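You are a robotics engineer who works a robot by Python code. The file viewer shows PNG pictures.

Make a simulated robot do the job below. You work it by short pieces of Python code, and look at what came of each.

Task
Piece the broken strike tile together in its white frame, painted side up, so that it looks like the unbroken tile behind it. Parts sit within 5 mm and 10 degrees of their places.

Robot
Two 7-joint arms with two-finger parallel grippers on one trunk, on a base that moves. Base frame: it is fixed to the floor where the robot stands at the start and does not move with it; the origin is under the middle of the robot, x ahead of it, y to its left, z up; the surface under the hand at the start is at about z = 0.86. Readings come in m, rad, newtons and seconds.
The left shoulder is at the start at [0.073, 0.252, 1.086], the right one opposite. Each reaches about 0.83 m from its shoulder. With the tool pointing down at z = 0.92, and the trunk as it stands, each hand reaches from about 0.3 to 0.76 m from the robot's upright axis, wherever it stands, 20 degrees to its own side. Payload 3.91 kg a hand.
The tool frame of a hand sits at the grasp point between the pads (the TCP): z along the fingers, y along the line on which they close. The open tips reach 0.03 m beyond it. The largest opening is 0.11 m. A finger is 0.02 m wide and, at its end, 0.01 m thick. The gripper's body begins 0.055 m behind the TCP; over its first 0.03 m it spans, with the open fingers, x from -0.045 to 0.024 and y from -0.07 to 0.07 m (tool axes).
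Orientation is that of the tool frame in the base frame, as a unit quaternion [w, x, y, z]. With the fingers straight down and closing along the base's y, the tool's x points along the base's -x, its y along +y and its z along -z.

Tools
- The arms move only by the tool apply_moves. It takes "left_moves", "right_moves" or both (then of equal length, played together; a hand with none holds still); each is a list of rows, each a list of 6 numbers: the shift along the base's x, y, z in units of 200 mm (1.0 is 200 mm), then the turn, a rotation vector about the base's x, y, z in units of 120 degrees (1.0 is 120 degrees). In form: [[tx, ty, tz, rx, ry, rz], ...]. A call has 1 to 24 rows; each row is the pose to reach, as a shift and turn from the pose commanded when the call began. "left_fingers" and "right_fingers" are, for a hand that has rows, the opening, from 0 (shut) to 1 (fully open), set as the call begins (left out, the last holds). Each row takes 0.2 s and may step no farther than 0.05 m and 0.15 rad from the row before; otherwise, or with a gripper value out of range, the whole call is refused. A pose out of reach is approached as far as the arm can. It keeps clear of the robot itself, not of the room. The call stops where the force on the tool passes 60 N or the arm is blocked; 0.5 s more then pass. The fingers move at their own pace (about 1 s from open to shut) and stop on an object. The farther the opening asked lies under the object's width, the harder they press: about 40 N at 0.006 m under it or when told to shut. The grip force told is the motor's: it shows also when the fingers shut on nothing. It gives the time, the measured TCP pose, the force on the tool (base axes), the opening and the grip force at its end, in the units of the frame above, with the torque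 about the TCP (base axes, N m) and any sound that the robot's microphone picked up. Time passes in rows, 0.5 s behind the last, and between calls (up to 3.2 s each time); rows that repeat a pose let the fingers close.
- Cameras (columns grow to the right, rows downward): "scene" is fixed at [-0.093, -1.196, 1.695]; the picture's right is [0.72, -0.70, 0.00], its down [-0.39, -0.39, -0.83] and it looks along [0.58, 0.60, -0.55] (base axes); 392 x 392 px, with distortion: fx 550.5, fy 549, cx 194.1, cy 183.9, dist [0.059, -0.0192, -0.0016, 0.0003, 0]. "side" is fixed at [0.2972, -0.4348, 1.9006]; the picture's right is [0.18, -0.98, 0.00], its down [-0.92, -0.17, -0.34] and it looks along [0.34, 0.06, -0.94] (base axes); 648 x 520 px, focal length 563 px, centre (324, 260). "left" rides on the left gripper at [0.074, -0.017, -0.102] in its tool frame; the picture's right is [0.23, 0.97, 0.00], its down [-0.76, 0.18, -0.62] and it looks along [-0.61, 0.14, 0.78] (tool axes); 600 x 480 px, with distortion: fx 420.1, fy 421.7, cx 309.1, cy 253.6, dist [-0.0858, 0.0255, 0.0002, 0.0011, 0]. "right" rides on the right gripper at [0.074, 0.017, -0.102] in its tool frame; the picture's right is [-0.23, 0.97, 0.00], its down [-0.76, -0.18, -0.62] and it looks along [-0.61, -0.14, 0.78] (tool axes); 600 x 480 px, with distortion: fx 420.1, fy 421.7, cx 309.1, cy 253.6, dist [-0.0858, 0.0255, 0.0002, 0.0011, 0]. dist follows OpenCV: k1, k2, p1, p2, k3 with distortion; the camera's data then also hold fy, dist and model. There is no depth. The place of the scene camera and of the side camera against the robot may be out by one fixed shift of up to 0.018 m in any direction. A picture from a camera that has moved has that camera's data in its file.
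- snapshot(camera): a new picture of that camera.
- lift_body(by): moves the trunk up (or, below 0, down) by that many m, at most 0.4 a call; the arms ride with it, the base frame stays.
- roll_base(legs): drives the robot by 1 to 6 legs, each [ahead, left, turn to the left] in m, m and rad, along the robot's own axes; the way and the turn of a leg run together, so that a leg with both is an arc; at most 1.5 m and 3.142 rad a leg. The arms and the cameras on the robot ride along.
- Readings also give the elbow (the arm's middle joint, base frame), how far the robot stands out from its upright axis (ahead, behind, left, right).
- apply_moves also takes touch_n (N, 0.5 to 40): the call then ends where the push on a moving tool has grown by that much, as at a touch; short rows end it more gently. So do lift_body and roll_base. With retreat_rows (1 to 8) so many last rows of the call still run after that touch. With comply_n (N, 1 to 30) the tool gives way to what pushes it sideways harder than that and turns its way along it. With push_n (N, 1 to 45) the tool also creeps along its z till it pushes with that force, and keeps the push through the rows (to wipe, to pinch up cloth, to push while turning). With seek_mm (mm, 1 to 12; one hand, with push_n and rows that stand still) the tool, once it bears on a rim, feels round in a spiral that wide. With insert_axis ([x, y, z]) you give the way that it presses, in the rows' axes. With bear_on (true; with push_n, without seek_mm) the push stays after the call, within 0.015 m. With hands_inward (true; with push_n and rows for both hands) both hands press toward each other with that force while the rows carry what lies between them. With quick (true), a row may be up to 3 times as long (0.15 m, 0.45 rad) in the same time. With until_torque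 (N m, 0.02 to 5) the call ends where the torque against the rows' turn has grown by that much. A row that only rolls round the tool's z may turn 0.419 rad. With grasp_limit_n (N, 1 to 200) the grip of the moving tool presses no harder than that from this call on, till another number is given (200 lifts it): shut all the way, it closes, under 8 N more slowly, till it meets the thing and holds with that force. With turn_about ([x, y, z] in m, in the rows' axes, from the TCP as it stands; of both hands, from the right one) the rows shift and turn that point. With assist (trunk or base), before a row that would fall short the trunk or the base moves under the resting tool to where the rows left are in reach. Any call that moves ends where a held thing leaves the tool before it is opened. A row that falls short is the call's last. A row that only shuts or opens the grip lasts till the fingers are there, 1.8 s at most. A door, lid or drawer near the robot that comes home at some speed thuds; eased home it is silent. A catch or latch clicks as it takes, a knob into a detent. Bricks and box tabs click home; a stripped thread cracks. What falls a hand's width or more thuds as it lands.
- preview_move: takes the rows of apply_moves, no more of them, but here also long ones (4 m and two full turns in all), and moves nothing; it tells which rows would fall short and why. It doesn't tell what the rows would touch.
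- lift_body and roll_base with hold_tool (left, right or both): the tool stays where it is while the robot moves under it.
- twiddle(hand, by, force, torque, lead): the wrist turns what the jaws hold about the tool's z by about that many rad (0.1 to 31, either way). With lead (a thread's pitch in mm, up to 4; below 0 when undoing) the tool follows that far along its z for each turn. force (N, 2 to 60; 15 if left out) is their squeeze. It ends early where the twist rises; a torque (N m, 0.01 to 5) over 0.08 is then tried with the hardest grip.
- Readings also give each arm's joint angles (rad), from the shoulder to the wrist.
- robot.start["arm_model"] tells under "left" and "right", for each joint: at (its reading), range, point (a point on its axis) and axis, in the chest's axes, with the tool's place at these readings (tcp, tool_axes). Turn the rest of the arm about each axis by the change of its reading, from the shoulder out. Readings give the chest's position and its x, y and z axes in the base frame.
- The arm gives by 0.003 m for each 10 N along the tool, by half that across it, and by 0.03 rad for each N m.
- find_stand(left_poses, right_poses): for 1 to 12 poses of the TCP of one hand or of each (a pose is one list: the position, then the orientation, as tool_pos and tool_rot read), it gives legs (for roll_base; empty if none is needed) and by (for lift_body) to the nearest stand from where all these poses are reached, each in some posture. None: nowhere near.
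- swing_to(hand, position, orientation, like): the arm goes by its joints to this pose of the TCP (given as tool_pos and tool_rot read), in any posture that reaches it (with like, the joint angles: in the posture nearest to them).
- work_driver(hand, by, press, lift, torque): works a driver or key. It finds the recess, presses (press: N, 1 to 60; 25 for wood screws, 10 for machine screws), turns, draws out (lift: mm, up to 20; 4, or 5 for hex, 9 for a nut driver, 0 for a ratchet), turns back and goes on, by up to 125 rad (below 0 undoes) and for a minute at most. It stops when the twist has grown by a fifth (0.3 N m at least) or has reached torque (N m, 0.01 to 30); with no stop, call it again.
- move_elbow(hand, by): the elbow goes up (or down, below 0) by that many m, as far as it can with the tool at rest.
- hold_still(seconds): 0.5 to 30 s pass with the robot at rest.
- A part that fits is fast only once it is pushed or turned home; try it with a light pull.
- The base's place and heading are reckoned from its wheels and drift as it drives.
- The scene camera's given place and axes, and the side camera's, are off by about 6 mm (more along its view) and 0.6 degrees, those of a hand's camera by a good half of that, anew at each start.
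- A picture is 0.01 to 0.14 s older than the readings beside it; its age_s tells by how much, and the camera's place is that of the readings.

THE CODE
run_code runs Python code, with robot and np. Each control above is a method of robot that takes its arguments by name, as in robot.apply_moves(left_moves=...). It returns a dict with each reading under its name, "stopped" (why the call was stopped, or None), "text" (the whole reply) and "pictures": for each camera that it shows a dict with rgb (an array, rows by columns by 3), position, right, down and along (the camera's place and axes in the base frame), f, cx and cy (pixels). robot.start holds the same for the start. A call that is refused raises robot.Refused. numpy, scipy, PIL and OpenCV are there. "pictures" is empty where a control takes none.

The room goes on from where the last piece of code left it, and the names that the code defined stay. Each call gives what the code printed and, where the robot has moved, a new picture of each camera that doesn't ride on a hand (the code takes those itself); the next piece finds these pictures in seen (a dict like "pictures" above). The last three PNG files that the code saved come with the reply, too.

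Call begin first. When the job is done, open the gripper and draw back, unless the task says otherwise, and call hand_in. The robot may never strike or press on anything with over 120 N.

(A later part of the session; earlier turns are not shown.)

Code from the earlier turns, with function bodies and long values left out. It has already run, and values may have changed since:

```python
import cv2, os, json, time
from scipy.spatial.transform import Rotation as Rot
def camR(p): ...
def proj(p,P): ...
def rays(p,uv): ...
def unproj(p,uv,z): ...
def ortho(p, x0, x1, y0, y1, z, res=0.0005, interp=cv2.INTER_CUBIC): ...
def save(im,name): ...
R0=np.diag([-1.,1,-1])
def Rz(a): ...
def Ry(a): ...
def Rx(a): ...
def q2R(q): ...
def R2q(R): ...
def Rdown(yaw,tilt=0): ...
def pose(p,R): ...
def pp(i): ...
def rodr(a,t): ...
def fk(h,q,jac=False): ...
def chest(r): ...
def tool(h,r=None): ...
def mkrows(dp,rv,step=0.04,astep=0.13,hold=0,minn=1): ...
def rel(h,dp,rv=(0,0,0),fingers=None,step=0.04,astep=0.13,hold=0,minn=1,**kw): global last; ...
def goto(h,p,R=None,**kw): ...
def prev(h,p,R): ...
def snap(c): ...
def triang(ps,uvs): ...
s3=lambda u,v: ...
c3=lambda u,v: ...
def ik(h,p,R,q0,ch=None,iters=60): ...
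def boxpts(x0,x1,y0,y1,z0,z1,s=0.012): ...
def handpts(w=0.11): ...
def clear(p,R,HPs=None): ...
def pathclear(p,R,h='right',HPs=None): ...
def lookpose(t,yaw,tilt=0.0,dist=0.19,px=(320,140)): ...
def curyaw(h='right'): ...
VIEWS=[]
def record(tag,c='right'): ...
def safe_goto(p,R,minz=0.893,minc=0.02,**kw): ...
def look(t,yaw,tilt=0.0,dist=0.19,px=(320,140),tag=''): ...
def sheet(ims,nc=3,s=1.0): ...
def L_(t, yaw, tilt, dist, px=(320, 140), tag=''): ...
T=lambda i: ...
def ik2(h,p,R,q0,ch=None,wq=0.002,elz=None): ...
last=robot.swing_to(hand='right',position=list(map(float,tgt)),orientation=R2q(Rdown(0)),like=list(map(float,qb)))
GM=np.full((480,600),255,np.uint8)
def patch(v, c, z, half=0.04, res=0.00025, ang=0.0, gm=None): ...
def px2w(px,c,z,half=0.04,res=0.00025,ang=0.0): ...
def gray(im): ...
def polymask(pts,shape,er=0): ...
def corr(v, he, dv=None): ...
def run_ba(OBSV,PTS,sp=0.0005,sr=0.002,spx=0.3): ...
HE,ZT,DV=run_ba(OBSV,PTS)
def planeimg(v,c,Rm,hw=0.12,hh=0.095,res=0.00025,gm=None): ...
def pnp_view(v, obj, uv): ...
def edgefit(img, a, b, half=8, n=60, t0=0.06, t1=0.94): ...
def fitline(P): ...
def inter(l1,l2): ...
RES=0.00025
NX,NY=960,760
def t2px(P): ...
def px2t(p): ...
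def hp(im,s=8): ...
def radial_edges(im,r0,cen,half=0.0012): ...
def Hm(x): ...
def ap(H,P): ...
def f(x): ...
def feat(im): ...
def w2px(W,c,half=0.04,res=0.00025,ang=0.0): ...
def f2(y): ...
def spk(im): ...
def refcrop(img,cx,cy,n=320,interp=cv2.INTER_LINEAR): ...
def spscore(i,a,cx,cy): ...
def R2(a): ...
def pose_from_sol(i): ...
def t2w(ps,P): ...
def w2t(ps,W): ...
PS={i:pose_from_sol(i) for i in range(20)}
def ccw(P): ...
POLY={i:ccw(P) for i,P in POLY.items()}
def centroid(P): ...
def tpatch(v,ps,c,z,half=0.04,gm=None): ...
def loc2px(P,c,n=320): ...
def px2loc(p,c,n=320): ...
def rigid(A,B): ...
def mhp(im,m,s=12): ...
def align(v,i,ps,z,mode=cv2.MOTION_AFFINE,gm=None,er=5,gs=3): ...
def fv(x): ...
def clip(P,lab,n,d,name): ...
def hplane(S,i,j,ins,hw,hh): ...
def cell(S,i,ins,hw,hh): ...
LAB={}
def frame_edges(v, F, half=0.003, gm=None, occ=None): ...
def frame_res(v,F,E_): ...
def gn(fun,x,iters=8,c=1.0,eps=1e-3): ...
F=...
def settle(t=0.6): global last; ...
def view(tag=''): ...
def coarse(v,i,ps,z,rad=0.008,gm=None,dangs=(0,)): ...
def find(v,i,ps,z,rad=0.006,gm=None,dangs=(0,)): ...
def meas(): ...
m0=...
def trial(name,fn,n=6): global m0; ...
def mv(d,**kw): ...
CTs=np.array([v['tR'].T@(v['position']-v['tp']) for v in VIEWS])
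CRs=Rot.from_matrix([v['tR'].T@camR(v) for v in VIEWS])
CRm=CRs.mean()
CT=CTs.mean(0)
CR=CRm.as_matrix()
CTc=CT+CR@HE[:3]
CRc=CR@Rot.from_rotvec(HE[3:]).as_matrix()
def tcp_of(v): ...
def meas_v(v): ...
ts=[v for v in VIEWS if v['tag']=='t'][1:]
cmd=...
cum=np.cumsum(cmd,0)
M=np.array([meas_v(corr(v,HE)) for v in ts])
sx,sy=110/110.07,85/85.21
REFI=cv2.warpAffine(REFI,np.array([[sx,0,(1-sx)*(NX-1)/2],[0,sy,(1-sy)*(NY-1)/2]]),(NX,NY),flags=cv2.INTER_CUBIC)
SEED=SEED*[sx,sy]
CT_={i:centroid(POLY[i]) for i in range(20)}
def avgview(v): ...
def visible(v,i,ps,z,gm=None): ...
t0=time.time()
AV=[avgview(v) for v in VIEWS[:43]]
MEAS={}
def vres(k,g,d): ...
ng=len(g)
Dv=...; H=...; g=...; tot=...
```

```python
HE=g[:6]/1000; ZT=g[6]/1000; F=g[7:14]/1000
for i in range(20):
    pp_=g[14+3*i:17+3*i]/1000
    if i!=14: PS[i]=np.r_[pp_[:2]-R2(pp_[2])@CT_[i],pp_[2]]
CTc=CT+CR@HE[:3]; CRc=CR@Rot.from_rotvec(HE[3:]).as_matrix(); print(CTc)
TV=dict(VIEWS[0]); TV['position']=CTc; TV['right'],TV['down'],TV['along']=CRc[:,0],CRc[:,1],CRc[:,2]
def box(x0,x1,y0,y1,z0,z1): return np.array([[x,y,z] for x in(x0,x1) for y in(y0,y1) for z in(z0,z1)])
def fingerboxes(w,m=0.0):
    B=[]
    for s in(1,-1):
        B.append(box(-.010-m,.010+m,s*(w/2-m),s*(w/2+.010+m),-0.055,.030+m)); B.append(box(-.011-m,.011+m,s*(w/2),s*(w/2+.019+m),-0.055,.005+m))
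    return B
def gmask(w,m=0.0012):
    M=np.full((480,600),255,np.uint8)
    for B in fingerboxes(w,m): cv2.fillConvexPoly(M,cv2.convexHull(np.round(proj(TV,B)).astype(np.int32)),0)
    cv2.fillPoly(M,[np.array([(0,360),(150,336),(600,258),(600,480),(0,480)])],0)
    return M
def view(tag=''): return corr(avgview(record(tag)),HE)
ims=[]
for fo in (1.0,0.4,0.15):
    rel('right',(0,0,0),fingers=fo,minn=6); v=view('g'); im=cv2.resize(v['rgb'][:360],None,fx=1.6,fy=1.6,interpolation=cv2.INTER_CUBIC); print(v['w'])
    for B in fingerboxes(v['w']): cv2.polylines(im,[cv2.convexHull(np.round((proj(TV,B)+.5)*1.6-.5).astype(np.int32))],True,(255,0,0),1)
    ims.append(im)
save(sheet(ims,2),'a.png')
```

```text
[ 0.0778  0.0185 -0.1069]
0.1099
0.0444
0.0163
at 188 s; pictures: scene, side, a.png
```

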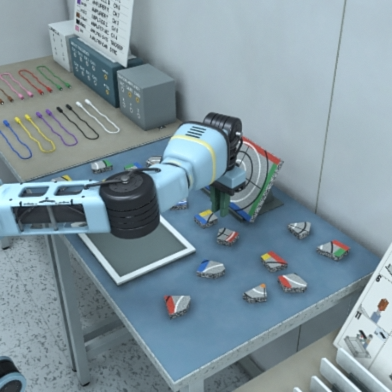

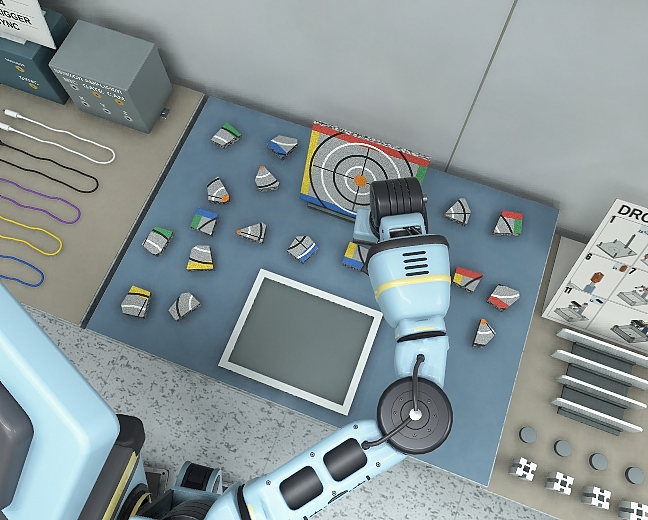

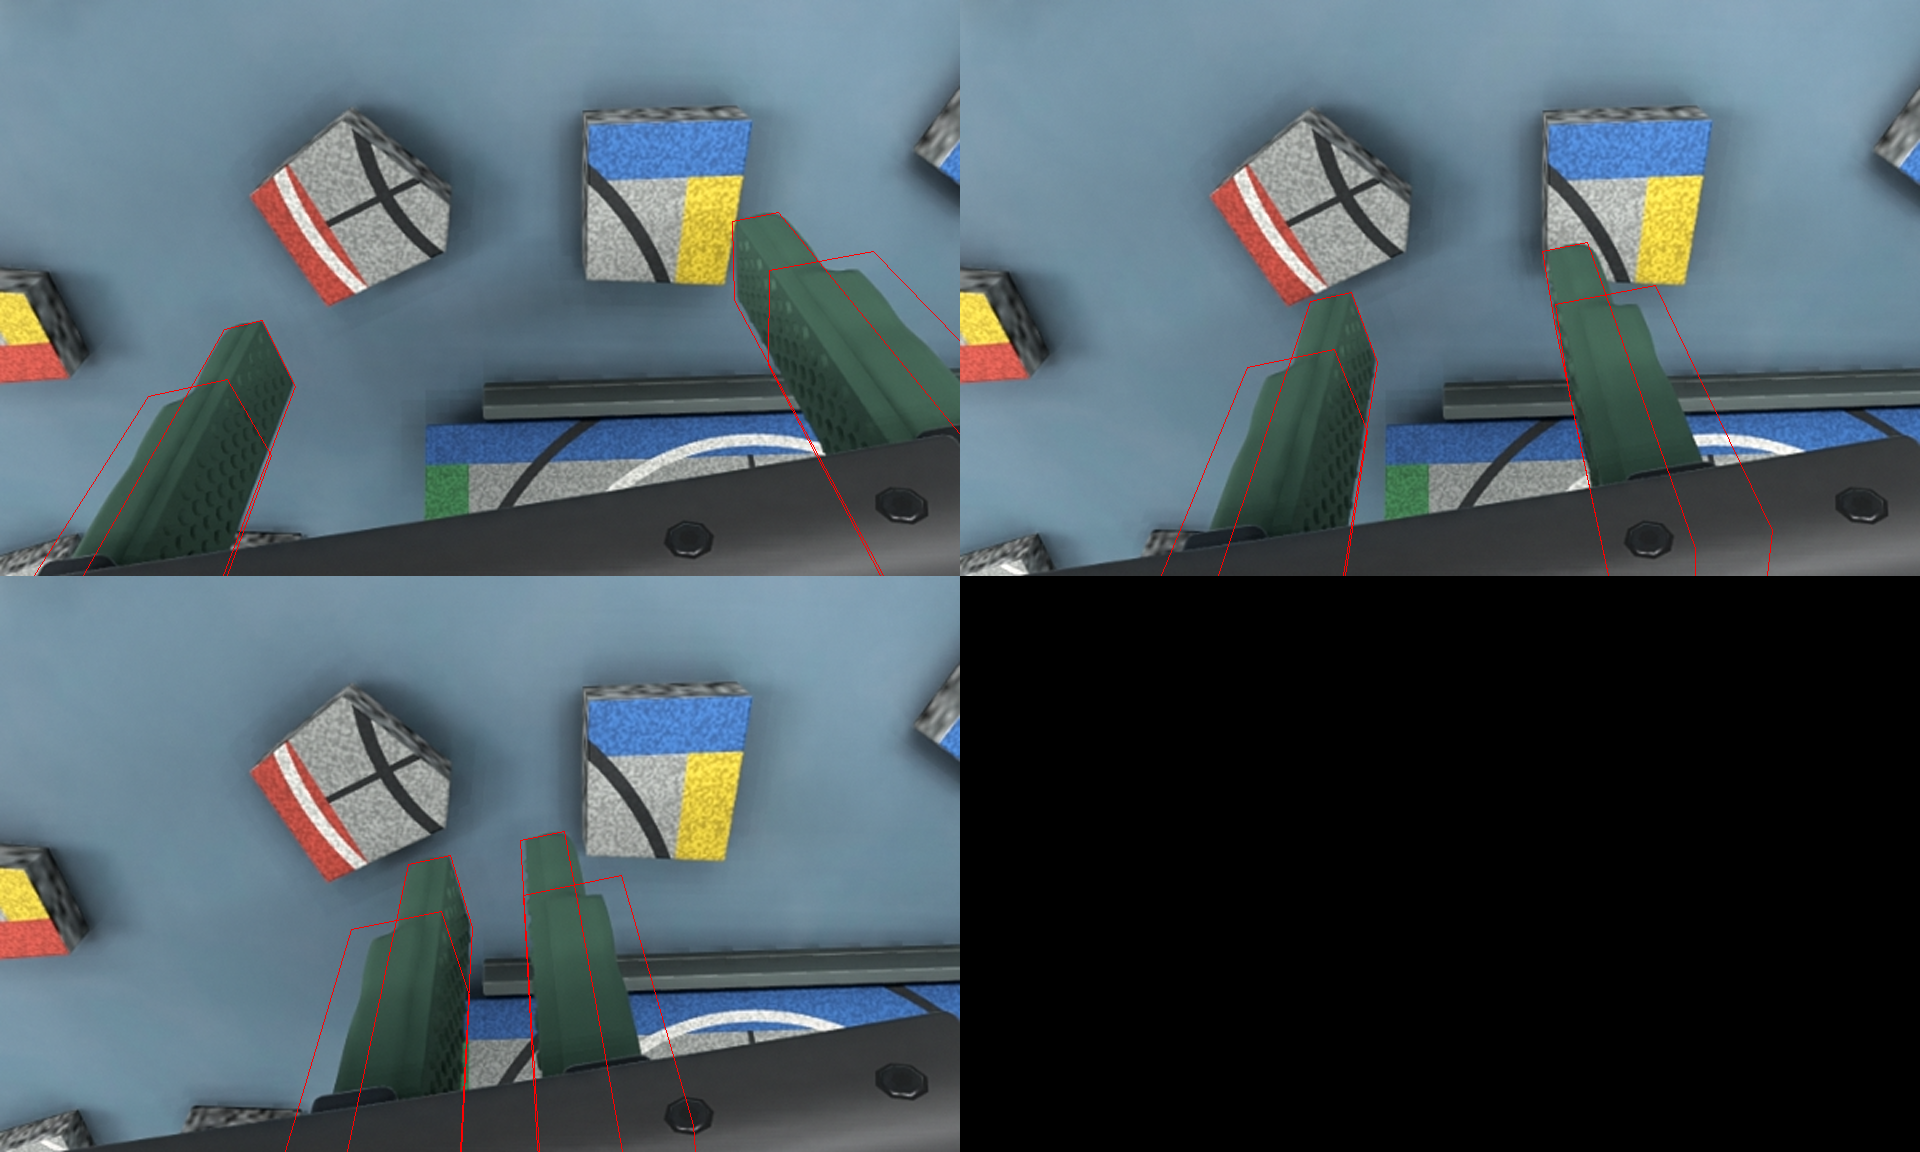

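```python
TH_=0.015
ZP={i:ZT for i in range(20)}     # height of each shard's top
PLACED=[]; HELD=None             # HELD=(i,R,t): shard pose in the tool frame (origin: tile origin on the top face)
def p3(ps,z): return Rz(ps[2]),np.r_[ps[:2],z]
def to3(P): P=np.asarray(P); return np.c_[P[:,:2],np.zeros(len(P))]
def prism(i,R,t,m=0.0):
    P=POLY[i]; d=P-CT_[i]; P=P+d/np.linalg.norm(d,axis=1,keepdims=True)*m
    return np.r_[to3(P),to3(P)-[0,0,TH_]]@R.T+t
def blot(M,v,P):
    uv=proj(v,P)
    if (uv<-2000).any(): return
    cv2.fillConvexPoly(M,cv2.convexHull(np.round(uv).astype(np.int32)),0)
def align3(v,i,R,t,gm,er=6,mode=cv2.MOTION_AFFINE,minvis=0.3):
    c=CT_[i]; cw=R@np.r_[c,0]+t; im,m=planeimg(v,cw,R,0.04,0.04,RES,gm)
    pm=polymask(loc2px(POLY[i],c),(320,320),er); full=(pm>0).sum(); pm&=cv2.erode(m,np.ones((7,7),np.uint8))
    if (pm>0).sum()<minvis*full: return None
    rf=mhp(refcrop(REFI,*c),pm); a=mhp(im,pm)
    try: cc,Wm=cv2.findTransformECC(a,rf,np.eye(2,3,dtype=np.float32),mode,(3,80,1e-6),pm,3)
    except Exception: return None
    A=cv2.invertAffineTransform(Wm); ys,xs=np.nonzero(pm[::10,::10]); kp=np.c_[xs,ys]*10.0
    mu=kp.mean(0); ev,evec=np.linalg.eigh(np.cov(kp.T)); S_=(evec*np.sqrt(ev)).T
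    kp=mu+np.array([[1,1],[1,-1],[-1,1],[-1,-1]])@S_
    return dict(cc=cc,A=A,T=px2loc(kp,c),uv=proj(v,to3(px2loc(kp@A[:,:2].T+A[:,2],c))@R.T+t),vis=(pm>0).sum()/full)
def findp(v,i,ps,z,gm,rad=0.004,dangs=(0,)):
    mx,ps=coarse(v,i,ps,z,rad,gm,dangs); a=None
    for it in range(2):
        a=align3(v,i,*p3(ps,z),gm)
        if a is None: return None
        ps=rigid(a['T'],unproj(v,a['uv'],z)[:,:2])
    a['ps']=ps; return a
def fit_held(v,search=False):
    # pose of the held shard in the tool frame
    global HELD
    i,R,t=HELD; tv=dict(TV); tv['rgb']=v['rgb']; gm=gmask(v['w']); c=np.r_[CT_[i],0]
    if search:
        w=dict(tv); Rc=R.T@CRc; w['position']=R.T@(CTc-t); w['right'],w['down'],w['along']=Rc[:,0],Rc[:,1],Rc[:,2]
        mx,ps=coarse(w,i,np.zeros(3),0.0,0.008,gm,np.deg2rad([0,2,-2,4,-4,6,-6,9,-9,12,-12,15,-15,18,-18]))
        t=t+R@np.r_[ps[:2],0]; R=R@Rz(ps[2])
    for it in range(3):
        a=align3(tv,i,R,t,gm)
        if a is None: print('held shard not found'); return None
        cw=R@c+t
        def fr(y):
            D=Rot.from_rotvec(y[3:]/1000).as_matrix()
            return np.r_[((proj(tv,(to3(a['T'])-c)@(D@R).T+cw+y[:3]/1000)-a['uv'])/0.05).ravel(),y[3:5]/30]
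        y,r,sd=gn(fr,np.zeros(6),4,c=100); R=Rot.from_rotvec(y[3:]/1000).as_matrix()@R; t=cw+y[:3]/1000-R@c
    HELD=(i,R,t); return a
LOG={}
def observe(tag='',upd=True,sp=0.5,wide=(),rad=0.003,v=None,verbose=True,only=None):
    v=v or view(tag); gm=gmask(v['w']); tp,tR=tcp_of(v); hc=None
    if HELD:
        a=fit_held(v,'h' in wide); hc=None if a is None else round(a['cc'],3); i,R,t=HELD; blot(gm,TV,prism(i,R,t,0.0015))
    ms=[]; bad=[]
    for i in range(20):
        if HELD and i==HELD[0]: continue
        if only is not None and i not in only: continue
        if np.linalg.norm(v['position'][:2]-t2w(PS[i],CT_[i]))>0.19 or visible(v,i,PS[i],ZP[i],gm)<0.35: continue
        a=findp(v,i,PS[i],ZP[i],gm,*((0.009,np.deg2rad([0,2,-2,4,-4,7,-7,10,-10])) if i in wide else (rad,)))
        if a and a['cc']>0.9 and np.abs(np.linalg.svd(a['A'][:,:2])[1]-1).max()<0.025: ms.append((i,a))
        elif a: bad.append((i,round(a['cc'],2)))
    occ=gm.copy()
    for i in range(20):
        if not(HELD and i==HELD[0]) and np.linalg.norm(t2w(PS[i],CT_[i])-F[:2])<0.2: blot(occ,v,prism(i,*p3(PS[i],ZP[i]),0.0))
    E_=frame_edges(v,F,0.0025,gm=gm,occ=occ)
    if len(E_)<8: E_=E_[:0]
    wE=np.sqrt(max(1,len(E_)/20))
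    def fr(y):
        w=corr(v,np.zeros(6),y[:6]/1000); r=[y[:3]/sp,y[3:5]/0.8,y[5:6]/(2*sp)]
        for n,(i,a) in enumerate(ms):
            d=y[6+3*n:9+3*n]; W=(a['T']-CT_[i])@R2(PS[i][2]+d[2]/1000).T+t2w(PS[i],CT_[i])+d[:2]/1000
            r.append(((proj(w,np.c_[W,np.full(4,ZP[i])])-a['uv'])/0.12).ravel()); s_=5.0 if i in wide else 0.15
            r.append(d/[s_,s_,s_*25])
        if len(E_): r.append(frame_res(w,F,E_)/0.15/wE)
        return np.concatenate(r)
    y,r,sd=gn(fr,np.zeros(6+3*len(ms)),10,c=1.5); w=corr(v,np.zeros(6),y[:6]/1000); tp,tR=tcp_of(w); mv_={}
    for n,(i,a) in enumerate(ms):
        ps=rigid(a['T'],unproj(w,a['uv'],ZP[i])[:,:2]); d=np.r_[(t2w(ps,CT_[i])-t2w(PS[i],CT_[i]))*1000,np.rad2deg((ps[2]-PS[i][2]+np.pi)%(2*np.pi)-np.pi)]
        if np.abs(d).max()>0.35: mv_[i]=d.round(1).tolist()
        if upd and (a['vis']>0.6 or np.abs(d).max()>0.5): PS[i]=ps
    o=dict(v=w,tp=tp,tR=tR,ms=dict(ms),E=E_,sd=sd[:6],y=y[:6],hc=hc,gm=gm)
    if HELD: o['hR'],o['ht']=tR@HELD[1],tR@HELD[2]+tp
    if verbose: print(f'  obs[{tag}] tcp',(tp*1000).round(1),'corr',y[:6].round(1),'sd',sd[:3].round(2),'shards',[m[0] for m in ms],'edges',len(E_),'held',hc,'moved',mv_,'bad',bad)
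    return o
o=observe('t')
# touch the frame's floor near the far rim, with the fingers 16 mm apart
W=t2w(F[:3],[0.02,0.062])
safe_goto(np.r_[W,0.93],Rdown(0),hold=2); o=observe('f')
goto('right',np.r_[W,0.905],Rdown(0),hold=2); o=observe('f')
r=rel('right',(0,0,-0.012),step=0.001,touch_n=2.0); print(r['text']); settle(); print(last['right_ft_force']); o=observe('floor')
save(o['v']['rgb'],'a.png')
```

```text
obs[t] tcp [ 681.4 -466.6  942. ] corr [-0.3  0.3 -0.4 -0.1 -0.   0.3] sd [0.13 0.12 0.18] shards [11, 12] edges 0 held None moved {} bad []
  obs[f] tcp [ 565.2 -380.3  929.5] corr [-0.6  0.4 -0.7 -0.2  0.1  1.2] sd [0.21 0.28 0.38] shards [] edges 212 held None moved {} bad []
  obs[f] tcp [ 561.6 -379.9  903.9] corr [-1.1 -0.9 -0.1 -0.2  0.2  0.5] sd [0.23 0.29 0.34] shards [] edges 172 held None moved {} bad []
STOPPED: stopped in row 7 (right hand): the force on the tool changed by as much as was asked; the commanded pose now lies on the row's line, as far along as the tool got
t: 191.9
left_tool_pos: [0.3973, 0.3395, 1.079]
left_tool_rot: [0.004, 0.001, 1.0, -0.001]
left_ft_force: [0.2, 0.3, 0.1]
left_moment: [0.0, 0.03, -0.03]
left_gripper_width: 0.1101
left_gripper_force: 0.0
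left_joint angles: [2.651, 1.452, -1.452, 2.337, 2.11, -1.981, 1.004]
left_elbow: [0.2282, 0.559, 1.131]
right_tool_pos: [0.5613, -0.3782, 0.8991]
right_tool_rot: [-0.003, -0.001, 1.0, -0.001]
right_ft_force: [0.5, 0.0, 0.8]
right_moment: [-0.01, -0.05, 0.01]
right_gripper_width: 0.0163
right_gripper_force: 0.0
right_joint angles: [2.217, 1.189, -1.723, 1.967, 1.595, -1.518, 0.771]
right_elbow: [0.3214, -0.5726, 1.106]
right joints allow a turn about the tool's z of: [2.094, -3.665]
trunk travel left (down, up): [-0.357, 0.158]
robot x, y, heading: [0.097, -0.0205, -0.001]
stands out: [0.516, 0.305, 0.647, 0.62]
chest position: [0.1526, -0.0198, 1.1027]
chest axes: [[0.8634, -0.0006, -0.5045], [0.0007, 1.0, 0.0], [0.5045, -0.0003, 0.8634]]
stopped in row 7 (right hand): the force on the tool changed by as much as was asked; the commanded pose now lies on the row's line, as far along as the tool got
[-0.1, 0.3, 0.4]
  obs[floor] tcp [ 559.6 -377.9  898.8] corr [-0.6 -0.5 -0.2  0.   0.2  0.5] sd [0.23 0.29 0.33] shards [] edges 143 held None moved {} bad []
at 192 s; pictures: scene, side, a.png
```

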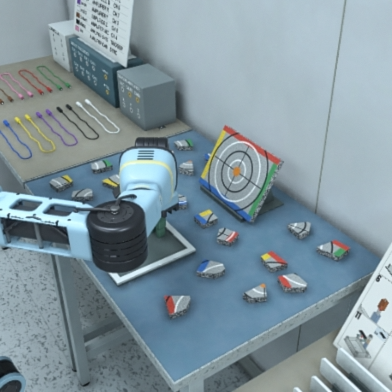

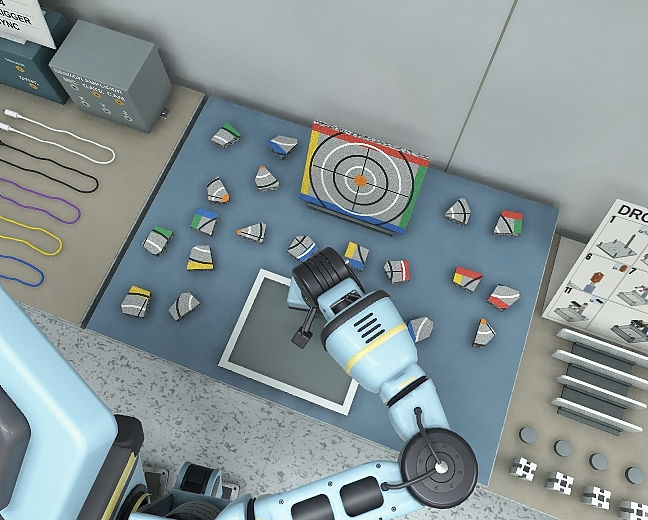

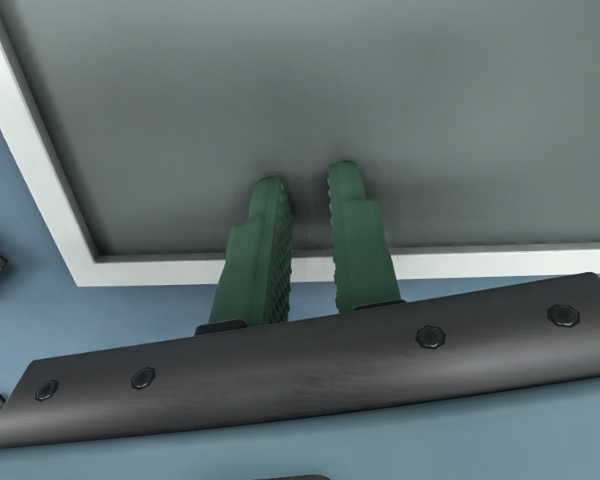

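```python
rel('right',(0,0,0.025),hold=1)
W=t2w(F[:3],[0.075,0.062]); goto('right',np.r_[W,0.925],Rdown(0),hold=2)
def tr(d,**kw):
    global o
    p0=o['tp']; R_=o['tR']; c0=np.array(last['chest position']); rel('right',np.array(d)/1000,**kw); o=observe('d',verbose=False)
    print(d,kw,'err',((o['tp']-p0)*1000-d).round(2),'rot',(Rot.from_matrix(o['tR']@R_.T).as_rotvec()*1000).round(1),'sd',o['sd'][:3].round(2),'chest',((np.array(last['chest position'])-c0)*1000).round(1))
o=observe('d')
tr((0,0,0),minn=3)
for k in range(2):
    tr((0,0,-15),step=0.003); tr((0,0,15),step=0.003)
for k in range(2):
    tr((0,0,-15),step=0.001,touch_n=3); tr((0,0,15))
for k in range(5): tr((0,0,-3),step=0.002)
for d in [(1,0,0),(1,0,0),(0,1,0),(0,1,0),(-2,0,0),(0,-2,0),(0.6,0.6,0),(-0.6,-0.6,0)]: tr(d)
```

```text
obs[d] tcp [ 554.6 -433.4  924.8] corr [-0.4 -0.3  0.   0.   0.2  0.7] sd [0.15 0.1  0.22] shards [17] edges 174 held None moved {} bad []
(0, 0, 0) {'minn': 3} err [-0.16  0.24 -0.08] rot [-1.5  0.1 -0.2] sd [0.15 0.1  0.22] chest [-0.1 -0.3  0. ]
(0, 0, -15) {'step': 0.003} err [-0.96  1.   -0.13] rot [ 5.2 -7.  -0.5] sd [0.15 0.11 0.21] chest [0.1 0.1 0. ]
(0, 0, 15) {'step': 0.003} err [-1.19 -0.55 -0.37] rot [ 0.8 -1.6  0.8] sd [0.16 0.1  0.22] chest [-0.1  0.   0. ]
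(0, 0, -15) {'step': 0.003} err [0.35 0.28 0.05] rot [-0.6  1.3  0.1] sd [0.16 0.11 0.21] chest [0. 0. 0.]
(0, 0, 15) {'step': 0.003} err [-0.57  1.32  0.21] rot [ 0.2 -1.2 -0.2] sd [0.15 0.1  0.22] chest [-0.6  0.1  2.5]
(0, 0, -15) {'step': 0.001, 'touch_n': 3} err [ 0.08 -0.97 -0.15] rot [-0.5  2.4 -0.4] sd [0.16 0.11 0.21] chest [0.1 0.  0. ]
(0, 0, 15) {} err [-0.3   0.16 -0.24] rot [ 1.6 -1.5  0.4] sd [0.15 0.1  0.22] chest [-0.2  0.1  0. ]
(0, 0, -15) {'step': 0.001, 'touch_n': 3} err [ 0.77 -0.21  0.67] rot [-1.7  0.8 -0.9] sd [0.16 0.11 0.21] chest [ 0.2 -0.1  0. ]
(0, 0, 15) {} err [-1.18  0.8   0.55] rot [ 1.1 -1.1  0.7] sd [0.16 0.1  0.23] chest [-0.2  0.1  0. ]
(0, 0, -3) {'step': 0.002} err [ 1.14 -1.14 -0.68] rot [-1.1  0.7 -0.7] sd [0.15 0.1  0.22] chest [ 0.2 -0.2  0. ]
(0, 0, -3) {'step': 0.002} err [-0.13  0.12 -0.13] rot [0.3 0.2 1. ] sd [0.15 0.1  0.21] chest [0. 0. 0.]
(0, 0, -3) {'step': 0.002} err [-0.5   0.5  -0.73] rot [-0.1  0.2 -0.6] sd [0.16 0.11 0.22] chest [-0.1  0.1  0. ]
(0, 0, -3) {'step': 0.002} err [ 0.18 -0.13  0.65] rot [ 0.7 -0.2  0.3] sd [0.16 0.11 0.22] chest [ 0.1 -0.1  0. ]
(0, 0, -3) {'step': 0.002} err [-0.12  0.12  0.28] rot [-0.3 -0.6 -0. ] sd [0.15 0.11 0.2 ] chest [-0.1  0.1  0. ]
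(1, 0, 0) {} err [-0.3  -0.71 -0.1 ] rot [-0.3  0.5 -0.4] sd [0.16 0.11 0.21] chest [0.1 0.  0. ]
(1, 0, 0) {} err [0.38 0.04 0.09] rot [ 0.4 -0.1  0.3] sd [0.15 0.1  0.2 ] chest [0. 0. 0.]
(0, 1, 0) {} err [ 0.13 -0.12 -0.11] rot [ 0.1 -0.4  0.2] sd [0.15 0.11 0.21] chest [0. 0. 0.]
(0, 1, 0) {} err [ 0.09 -0.47 -0.03] rot [-0.1  0.   0.3] sd [0.15 0.11 0.21] chest [-0.1 -0.1  0. ]
(-2, 0, 0) {} err [ 0.81  0.33 -0.08] rot [-0.6 -0.4 -0.5] sd [0.15 0.11 0.21] chest [0.  0.1 0. ]
(0, -2, 0) {} err [-0.71  1.29  0.1 ] rot [ 0.   1.2 -0.4] sd [0.15 0.11 0.2 ] chest [0. 0. 0.]
(0.6, 0.6, 0) {} err [-0.48 -0.35  0.14] rot [ 0.2 -0.4  0.7] sd [0.15 0.11 0.21] chest [0.1 0.  0. ]
(-0.6, -0.6, 0) {} err [ 0.44  0.31 -0.13] rot [-0.1 -0.3 -0.4] sd [0.15 0.11 0.2 ] chest [-0.1  0.   0. ]
at 215 s; pictures: scene, side
```

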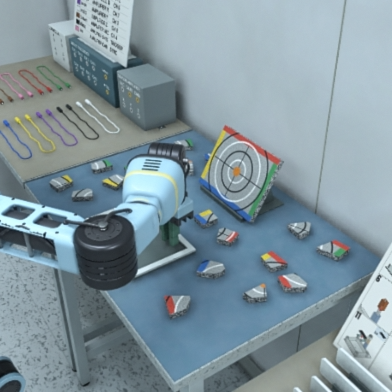

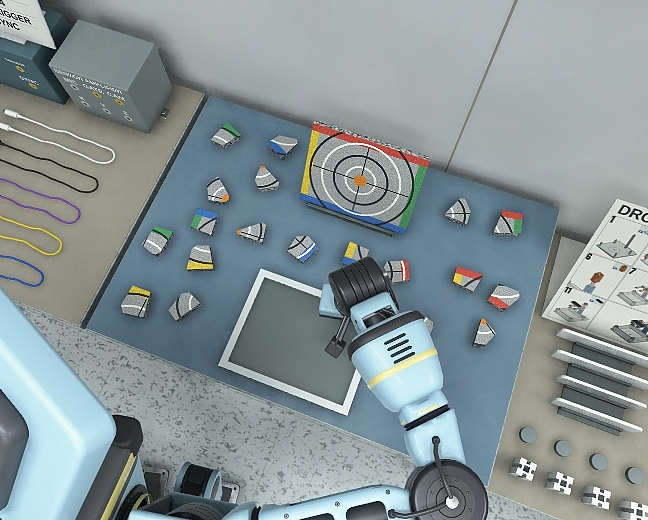

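```python
rel('right',(0,0,0.05))
ZF=F[6]-0.005   # frame floor
def pdist(A,B):
    # signed gap of two convex polygons (largest separating-axis gap)
    best=-1e9
    for P,Q in((A,B),(B,A)):
        e=np.roll(P,-1,0)-P; n=np.c_[e[:,1],-e[:,0]]; n/=np.linalg.norm(n,axis=1,keepdims=True)
        best=max(best,((Q@n.T).min(0)-(P*n).sum(1)).max())
    return best
def fingerpolys(g,u,w,extra=0.0,th=0.010):
    t=np.array([-u[1],u[0]]); out=[]
    for s in(1,-1):
        out.append(ccw(np.array([g+s*u*a+t*b for a,b in((w/2,-.01),(w/2+th+extra,-.01),(w/2+th+extra,.01),(w/2,.01))])))
    return out
def grasps(i):
    P=POLY[i]; c=CT_[i]; G=[]
    for k in range(len(P)):
        a,b=P[k],P[(k+1)%len(P)]; L=np.linalg.norm(b-a)
        if L<0.012: continue
        t=(b-a)/L; u=np.array([-t[1],t[0]]); Q=np.c_[(P-c)@t,(P-a)@u]; a_,b_=(a-c)@t,(b-c)@t
        for s in np.arange(-0.016,0.0161,0.001):
            lo,hi=max(a_,s-.01),min(b_,s+.01)
            if hi-lo<0.008: continue
            S,l_=clip(Q,[0]*len(Q),np.array([1.,0]),s+.01,1); S,l_=clip(S,l_,np.array([-1.,0]),-(s-.01),1)
            j=S[:,1].argmax(); w=S[j,1]; xc=S[j,0]; corner=abs(abs(xc-s)-.01)<1e-6
            near=S[S[:,1]>w-0.0004,0]
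            e=np.roll(Q,-1,0)-Q; sl=0.
            if corner:
                for m_ in range(len(Q)):
                    if e[m_,0]<0 and Q[m_,0]>=xc>=Q[m_,0]+e[m_,0]: sl=abs(np.rad2deg(np.arctan(e[m_,1]/e[m_,0])))
            marg=min(xc-lo,hi-xc)
            cost=abs(xc)*1000*0.35+abs(s)*1000*0.15+(1.5+sl*0.35 if corner else 0)+(max(0,0.004-marg)*1000*0.8 if not corner else max(0,-marg)*1000*1.5)
            G.append(dict(i=i,k=k,g=c+t*s+u*((a-c)@u+w/2),u=u,w=w,s=s,xc=xc,corner=corner,slant=sl,marg=marg,cost=cost))
    return G
GR={i:grasps(i) for i in range(20)}
def fgap(G,others,poses=None,extra=0.002):
    fp=fingerpolys(G['g'],G['u'],G['w'],extra)
    return min([pdist(f_,POLY[j] if poses is None else poses[j]) for f_ in fp for j in others]+[0.05])
def desc(G): return f"edge {G['k']}({LAB[G['i']][G['k']]}) w {G['w']*1000:.1f} s {G['s']*1000:.0f} xc {G['xc']*1000:.1f} corner {int(G['corner'])} slant {G['slant']:.0f} marg {G['marg']*1000:.1f} cost {G['cost']:.1f}"
ORDER=[11,15,4,8,7,17,10,14,1,6,0,16,19,12,5,13,9,2,18,3]
for n,i in enumerate(ORDER):
    print(i); seenk=set()
    for G in sorted(GR[i],key=lambda G:G['cost']):
        if G['k'] in seenk or G['cost']>9: continue
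        seenk.add(G['k']); print('    ',desc(G),'finger gap %.1f'%(fgap(G,ORDER[:n])*1000))
```

```text
11
     edge 3(L) w 40.9 s -10 xc 0.0 corner 1 slant 1 marg -0.0 cost 3.5 finger gap 50.0
     edge 1(17) w 40.9 s 10 xc 0.0 corner 1 slant 1 marg -0.0 cost 3.5 finger gap 50.0
     edge 2(8) w 45.4 s -10 xc 0.0 corner 1 slant 5 marg 0.0 cost 4.6 finger gap 50.0
     edge 0(B) w 45.4 s 10 xc 0.0 corner 1 slant 5 marg -0.0 cost 4.6 finger gap 50.0
15
     edge 3(16) w 50.0 s 5 xc 10.6 corner 0 slant 0 marg 4.4 cost 4.5 finger gap 50.0
     edge 2(7) w 36.2 s -10 xc 0.0 corner 1 slant 11 marg -0.0 cost 6.7 finger gap 50.0
     edge 0(T) w 36.2 s 10 xc 0.0 corner 1 slant 11 marg -0.0 cost 6.7 finger gap 50.0
     edge 1(L) w 47.2 s 10 xc 0.0 corner 1 slant 15 marg -0.0 cost 8.1 finger gap 50.0
4
     edge 1(R) w 44.2 s -10 xc 0.0 corner 1 slant 4 marg -0.0 cost 4.4 finger gap 50.0
     edge 3(1) w 44.2 s 10 xc 0.0 corner 1 slant 4 marg 0.0 cost 4.4 finger gap 50.0
     edge 2(6) w 44.0 s -10 xc 0.0 corner 1 slant 6 marg 0.0 cost 5.1 finger gap 50.0
     edge 0(B) w 44.0 s 10 xc 0.0 corner 1 slant 6 marg -0.0 cost 5.1 finger gap 50.0
8
     edge 2(7) w 47.5 s -4 xc -9.3 corner 0 slant 0 marg 4.7 cost 3.9 finger gap -14.7
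     edge 3(L) w 54.1 s 7 xc 13.0 corner 0 slant 0 marg 4.0 cost 5.6 finger gap 4.2
     edge 0(5) w 52.3 s 10 xc 0.0 corner 1 slant 8 marg 0.0 cost 5.9 finger gap 17.1
     edge 4(11) w 44.8 s -10 xc 0.0 corner 1 slant 16 marg -0.0 cost 8.6 finger gap -10.9
7
     edge 0(L) w 48.7 s -2 xc -7.9 corner 0 slant 0 marg 4.1 cost 3.1 finger gap 8.7
     edge 2(9) w 48.2 s -10 xc 0.0 corner 1 slant 3 marg 0.0 cost 4.2 finger gap -2.1
     edge 3(16) w 59.0 s 0 xc -7.9 corner 0 slant 0 marg 1.3 cost 4.9 finger gap -5.0
     edge 1(8) w 50.0 s -11 xc -16.5 corner 0 slant 0 marg 4.5 cost 7.4 finger gap -15.2
     edge 4(15) w 50.2 s 11 xc 16.9 corner 0 slant 0 marg 4.1 cost 7.6 finger gap -15.6
17
     edge 2(18) w 53.5 s 0 xc -1.1 corner 0 slant 0 marg 3.0 cost 1.2 finger gap -7.2
     edge 4(8) w 61.3 s 0 xc -3.6 corner 0 slant 0 marg 6.4 cost 1.3 finger gap -10.9
     edge 0(B) w 54.4 s -1 xc -6.6 corner 0 slant 0 marg 4.4 cost 2.4 finger gap -3.7
     edge 5(11) w 39.4 s -10 xc 0.0 corner 1 slant 6 marg 0.0 cost 5.3 finger gap -10.9
     edge 1(10) w 39.4 s 10 xc 0.0 corner 1 slant 6 marg -0.0 cost 5.3 finger gap -13.1
10
     edge 2(2) w 53.9 s 0 xc 0.2 corner 0 slant 0 marg 9.8 cost 0.1 finger gap -6.6
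     edge 4(17) w 49.3 s 0 xc -6.2 corner 0 slant 0 marg 3.8 cost 2.3 finger gap -10.9
     edge 0(B) w 46.9 s 3 xc 8.4 corner 0 slant 0 marg 4.6 cost 3.4 finger gap 14.4
     edge 3(18) w 44.8 s 10 xc 0.0 corner 1 slant 13 marg -0.0 cost 7.7 finger gap 2.0
     edge 1(1) w 47.7 s -10 xc 0.0 corner 1 slant 14 marg 0.0 cost 8.0 finger gap -15.5
14
     edge 4(0) w 48.7 s -6 xc -11.9 corner 0 slant 0 marg 4.1 cost 5.1 finger gap 50.0
     edge 2(19) w 49.3 s 6 xc 12.0 corner 0 slant 0 marg 4.0 cost 5.1 finger gap 50.0
     edge 1(T) w 47.1 s -10 xc 0.0 corner 1 slant 8 marg -0.0 cost 5.7 finger gap 50.0
     edge 0(R) w 45.9 s 10 xc 0.0 corner 1 slant 15 marg -0.0 cost 8.4 finger gap 50.0
1
     edge 3(2) w 50.1 s -1 xc -6.5 corner 0 slant 0 marg 4.5 cost 2.4 finger gap -2.4
     edge 0(B) w 52.5 s 5 xc 10.7 corner 0 slant 0 marg 4.3 cost 4.5 finger gap 6.0
     edge 1(4) w 43.6 s 10 xc 0.0 corner 1 slant 11 marg 0.0 cost 6.7 finger gap -13.0
     edge 4(10) w 43.7 s -9 xc 1.0 corner 1 slant 11 marg 0.0 cost 6.9 finger gap -14.4
6
     edge 0(R) w 55.1 s 0 xc -3.0 corner 0 slant 0 marg 7.0 cost 1.0 finger gap 2.1
     edge 1(0) w 38.9 s -10 xc 0.0 corner 1 slant 5 marg -0.0 cost 4.9 finger gap -12.7
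     edge 5(4) w 38.9 s 10 xc 0.0 corner 1 slant 5 marg -0.0 cost 4.9 finger gap -10.9
     edge 2(13) w 58.2 s 3 xc 11.2 corner 0 slant 0 marg 1.8 cost 6.1 finger gap -0.6
0
     edge 0(R) w 52.6 s 8 xc 14.0 corner 0 slant 0 marg 4.0 cost 6.1 finger gap -0.5
     edge 2(13) w 52.6 s -9 xc -14.3 corner 0 slant 0 marg 4.7 cost 6.3 finger gap -1.3
     edge 3(6) w 43.3 s 12 xc 18.0 corner 0 slant 0 marg 4.0 cost 8.1 finger gap -15.5
     edge 1(14) w 43.8 s -14 xc -19.3 corner 0 slant 0 marg 4.7 cost 8.9 finger gap -15.2
16
     edge 3(9) w 47.3 s -2 xc -7.4 corner 0 slant 0 marg 4.6 cost 2.9 finger gap -1.1
     edge 1(15) w 43.6 s 5 xc 10.6 corner 0 slant 0 marg 4.4 cost 4.5 finger gap -10.9
     edge 0(T) w 45.3 s -10 xc 0.0 corner 1 slant 14 marg -0.0 cost 8.0 finger gap 14.8
     edge 4(12) w 40.7 s 10 xc 0.0 corner 1 slant 15 marg -0.0 cost 8.2 finger gap -15.7
19
     edge 2(3) w 53.8 s 5 xc 10.3 corner 0 slant 0 marg 4.7 cost 4.4 finger gap -2.6
     edge 0(T) w 50.7 s -7 xc -12.4 corner 0 slant 0 marg 4.6 cost 5.4 finger gap -3.0
     edge 4(14) w 50.5 s 7 xc 13.0 corner 0 slant 0 marg 4.0 cost 5.6 finger gap -10.9
     edge 1(12) w 51.7 s -10 xc -16.0 corner 0 slant 0 marg 4.0 cost 7.1 finger gap -15.8
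12
     edge 2(9) w 54.0 s 0 xc 4.1 corner 0 slant 0 marg 2.9 cost 2.3 finger gap -3.1
     edge 0(T) w 47.3 s 2 xc 8.0 corner 0 slant 0 marg 4.0 cost 3.1 finger gap 8.9
     edge 3(3) w 48.0 s -4 xc -9.6 corner 0 slant 0 marg 4.4 cost 3.9 finger gap -1.8
     edge 1(16) w 43.4 s 6 xc 12.2 corner 0 slant 0 marg 3.8 cost 5.3 finger gap -13.3
     edge 4(19) w 41.4 s 10 xc 0.0 corner 1 slant 9 marg -0.0 cost 6.2 finger gap -13.9
5
     edge 2(8) w 55.2 s 0 xc -3.5 corner 0 slant 0 marg 6.5 cost 1.2 finger gap -10.9
     edge 1(9) w 39.2 s 2 xc 7.4 corner 0 slant 0 marg 4.6 cost 2.9 finger gap -11.3
     edge 4(18) w 40.5 s -3 xc -8.7 corner 0 slant 0 marg 4.3 cost 3.5 finger gap -7.8
13
     edge 4(2) w 50.6 s 0 xc -0.7 corner 0 slant 0 marg 9.3 cost 0.2 finger gap -11.0
     edge 0(0) w 52.7 s 0 xc 2.5 corner 0 slant 0 marg 7.5 cost 0.9 finger gap -10.9
     edge 3(3) w 45.7 s 6 xc 11.4 corner 0 slant 0 marg 4.6 cost 4.9 finger gap -16.4
     edge 5(6) w 48.1 s -12 xc -17.2 corner 0 slant 0 marg 4.8 cost 7.8 finger gap -10.9
9
     edge 0(3) w 53.5 s -5 xc -10.3 corner 0 slant 0 marg 4.7 cost 4.4 finger gap -13.2
     edge 5(5) w 36.9 s 5 xc 11.2 corner 0 slant 0 marg 3.8 cost 4.8 finger gap -14.9
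     edge 3(7) w 51.9 s -10 xc 0.0 corner 1 slant 9 marg 0.0 cost 6.2 finger gap -10.9
     edge 2(16) w 33.6 s 10 xc 0.0 corner 1 slant 16 marg -0.0 cost 8.7 finger gap -16.0
2
     edge 0(1) w 52.1 s 0 xc -5.5 corner 0 slant 0 marg 4.5 cost 1.9 finger gap -10.9
     edge 4(18) w 49.5 s -10 xc 0.0 corner 1 slant 1 marg 0.0 cost 3.3 finger gap -10.4
     edge 2(13) w 40.3 s -4 xc -9.3 corner 0 slant 0 marg 4.7 cost 3.8 finger gap -14.6
     edge 5(10) w 37.7 s -9 xc 1.0 corner 1 slant 16 marg 0.0 cost 8.8 finger gap -15.9
18
     edge 3(17) w 52.6 s 0 xc -2.1 corner 0 slant 0 marg 3.2 cost 1.4 finger gap -10.9
     edge 0(2) w 48.0 s 0 xc -4.6 corner 0 slant 0 marg 5.4 cost 1.6 finger gap -11.0
     edge 2(5) w 32.9 s -3 xc -8.8 corner 0 slant 0 marg 4.2 cost 3.5 finger gap -16.4
3
     edge 6(19) w 55.5 s 0 xc -1.1 corner 0 slant 0 marg 7.7 cost 0.4 finger gap -11.3
     edge 1(9) w 55.1 s 0 xc -5.5 corner 0 slant 0 marg 4.5 cost 1.9 finger gap -11.9
     edge 5(13) w 40.0 s -4 xc -9.2 corner 0 slant 0 marg 4.8 cost 3.8 finger gap -15.4
     edge 0(12) w 41.7 s 7 xc 14.3 corner 0 slant 0 marg 2.5 cost 7.3 finger gap -13.1
at 216 s; pictures: scene, side
```

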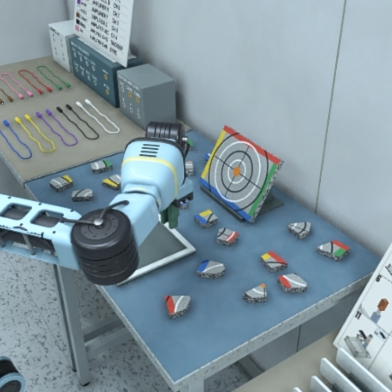

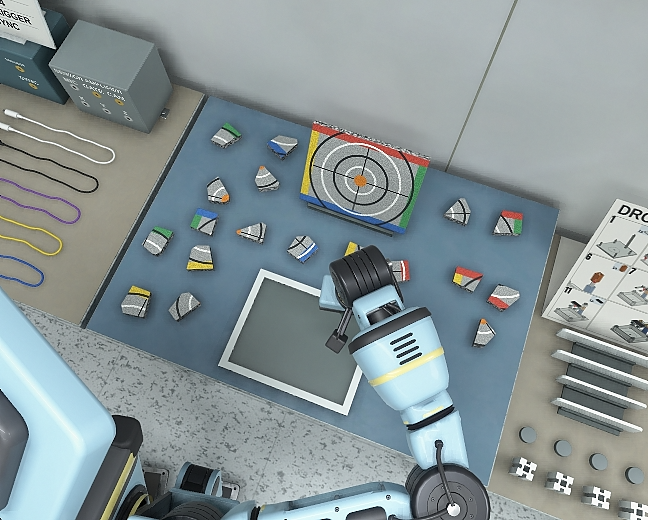

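```python
for i in range(20):
    for G in GR[i]:
        if G['corner']:
            f_=min(1,G['slant']/8); G['cost']=abs(G['xc'])*350*f_+abs(G['s'])*(150+250*(1-f_))+1.5+G['slant']*0.35+max(0,-G['marg'])*1500
RING=[11,15,4,8,7,17,10,6,14,1,0,16,19,12]
# for each good grasp: which shards would block the fingers
BL={}
for i in RING:
    L=[]
    for G in sorted(GR[i],key=lambda G:G['cost']):
        if G['cost']>9: break
        fp=fingerpolys(G['g'],G['u'],G['w'],0.002); b=frozenset(j for j in RING if j!=i and np.linalg.norm(CT_[j]-CT_[i])<0.08 and min(pdist(f_,POLY[j]) for f_ in fp)<0.0015)
        if not any(b0<=b for _,b0 in L): L.append((G,b))
    BL[i]=L; print(i)
    for G,b in L: print('     ',desc(G),set(b))
```

```text
11
      edge 1(17) w 41.2 s 0 xc -10.0 corner 1 slant 1 marg 0.0 cost 2.6 {17}
      edge 0(B) w 46.2 s 0 xc -10.0 corner 1 slant 5 marg 0.0 cost 5.2 {8}
15
      edge 3(16) w 50.0 s 5 xc 10.6 corner 0 slant 0 marg 4.4 cost 4.5 {16}
      edge 2(7) w 36.2 s -10 xc 0.0 corner 1 slant 11 marg -0.0 cost 6.7 {7}
4
      edge 3(1) w 44.9 s 0 xc -10.0 corner 1 slant 4 marg 0.0 cost 4.6 {1}
      edge 2(6) w 44.0 s -10 xc 0.0 corner 1 slant 6 marg 0.0 cost 5.7 {6}
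8
      edge 2(7) w 47.5 s -4 xc -9.3 corner 0 slant 0 marg 4.7 cost 3.9 {17, 11, 7}
      edge 3(L) w 54.1 s 7 xc 13.0 corner 0 slant 0 marg 4.0 cost 5.6 {17}
      edge 3(L) w 52.2 s -10 xc 0.0 corner 1 slant 8 marg 0.0 cost 5.9 {7}
      edge 0(5) w 52.3 s 10 xc 0.0 corner 1 slant 8 marg 0.0 cost 5.9 set()
7
      edge 0(L) w 48.7 s -2 xc -7.9 corner 0 slant 0 marg 4.1 cost 3.1 {16}
      edge 2(9) w 48.7 s -2 xc 8.0 corner 1 slant 3 marg 0.0 cost 4.5 set()
17
      edge 2(18) w 53.5 s 0 xc -1.1 corner 0 slant 0 marg 3.0 cost 1.2 {10, 11}
      edge 0(B) w 54.4 s -1 xc -6.6 corner 0 slant 0 marg 4.4 cost 2.4 {8}
      edge 2(18) w 53.5 s 7 xc -1.1 corner 0 slant 0 marg 1.9 cost 3.1 {11}
      edge 0(B) w 52.4 s 10 xc 0.0 corner 1 slant 17 marg 0.0 cost 8.8 set()
10
      edge 2(2) w 53.9 s 0 xc 0.2 corner 0 slant 0 marg 9.8 cost 0.1 {17}
      edge 0(B) w 46.9 s 3 xc 8.4 corner 0 slant 0 marg 4.6 cost 3.4 set()
6
      edge 0(R) w 55.1 s 0 xc -3.0 corner 0 slant 0 marg 7.0 cost 1.0 set()
14
      edge 4(0) w 48.7 s -6 xc -11.9 corner 0 slant 0 marg 4.1 cost 5.1 {0, 19}
      edge 1(T) w 47.1 s -10 xc 0.0 corner 1 slant 8 marg -0.0 cost 5.8 {0}
      edge 2(19) w 46.0 s -10 xc 0.0 corner 1 slant 15 marg 0.0 cost 8.4 {19}
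1
      edge 3(2) w 50.1 s -1 xc -6.5 corner 0 slant 0 marg 4.5 cost 2.4 {4}
      edge 0(B) w 52.5 s 5 xc 10.7 corner 0 slant 0 marg 4.3 cost 4.5 {6}
0
      edge 0(R) w 52.6 s 8 xc 14.0 corner 0 slant 0 marg 4.0 cost 6.1 {19, 14}
      edge 2(13) w 52.6 s -9 xc -14.3 corner 0 slant 0 marg 4.7 cost 6.3 {14}
      edge 0(R) w 48.7 s -10 xc 0.0 corner 1 slant 16 marg 0.0 cost 8.4 set()
16
      edge 3(9) w 47.3 s -2 xc -7.4 corner 0 slant 0 marg 4.6 cost 2.9 {15}
      edge 0(T) w 45.3 s -10 xc 0.0 corner 1 slant 14 marg -0.0 cost 8.0 set()
19
      edge 2(3) w 53.8 s 5 xc 10.3 corner 0 slant 0 marg 4.7 cost 4.4 {14}
      edge 0(T) w 49.7 s 6 xc -4.0 corner 1 slant 7 marg 0.0 cost 6.2 set()
12
      edge 2(9) w 54.0 s 0 xc 4.1 corner 0 slant 0 marg 2.9 cost 2.3 {16, 19}
      edge 2(9) w 54.0 s 4 xc 4.1 corner 0 slant 0 marg 2.9 cost 2.9 {19}
      edge 0(T) w 47.3 s 2 xc 8.0 corner 0 slant 0 marg 4.0 cost 3.1 set()
at 216 s; pictures: none, as the robot has not moved
```

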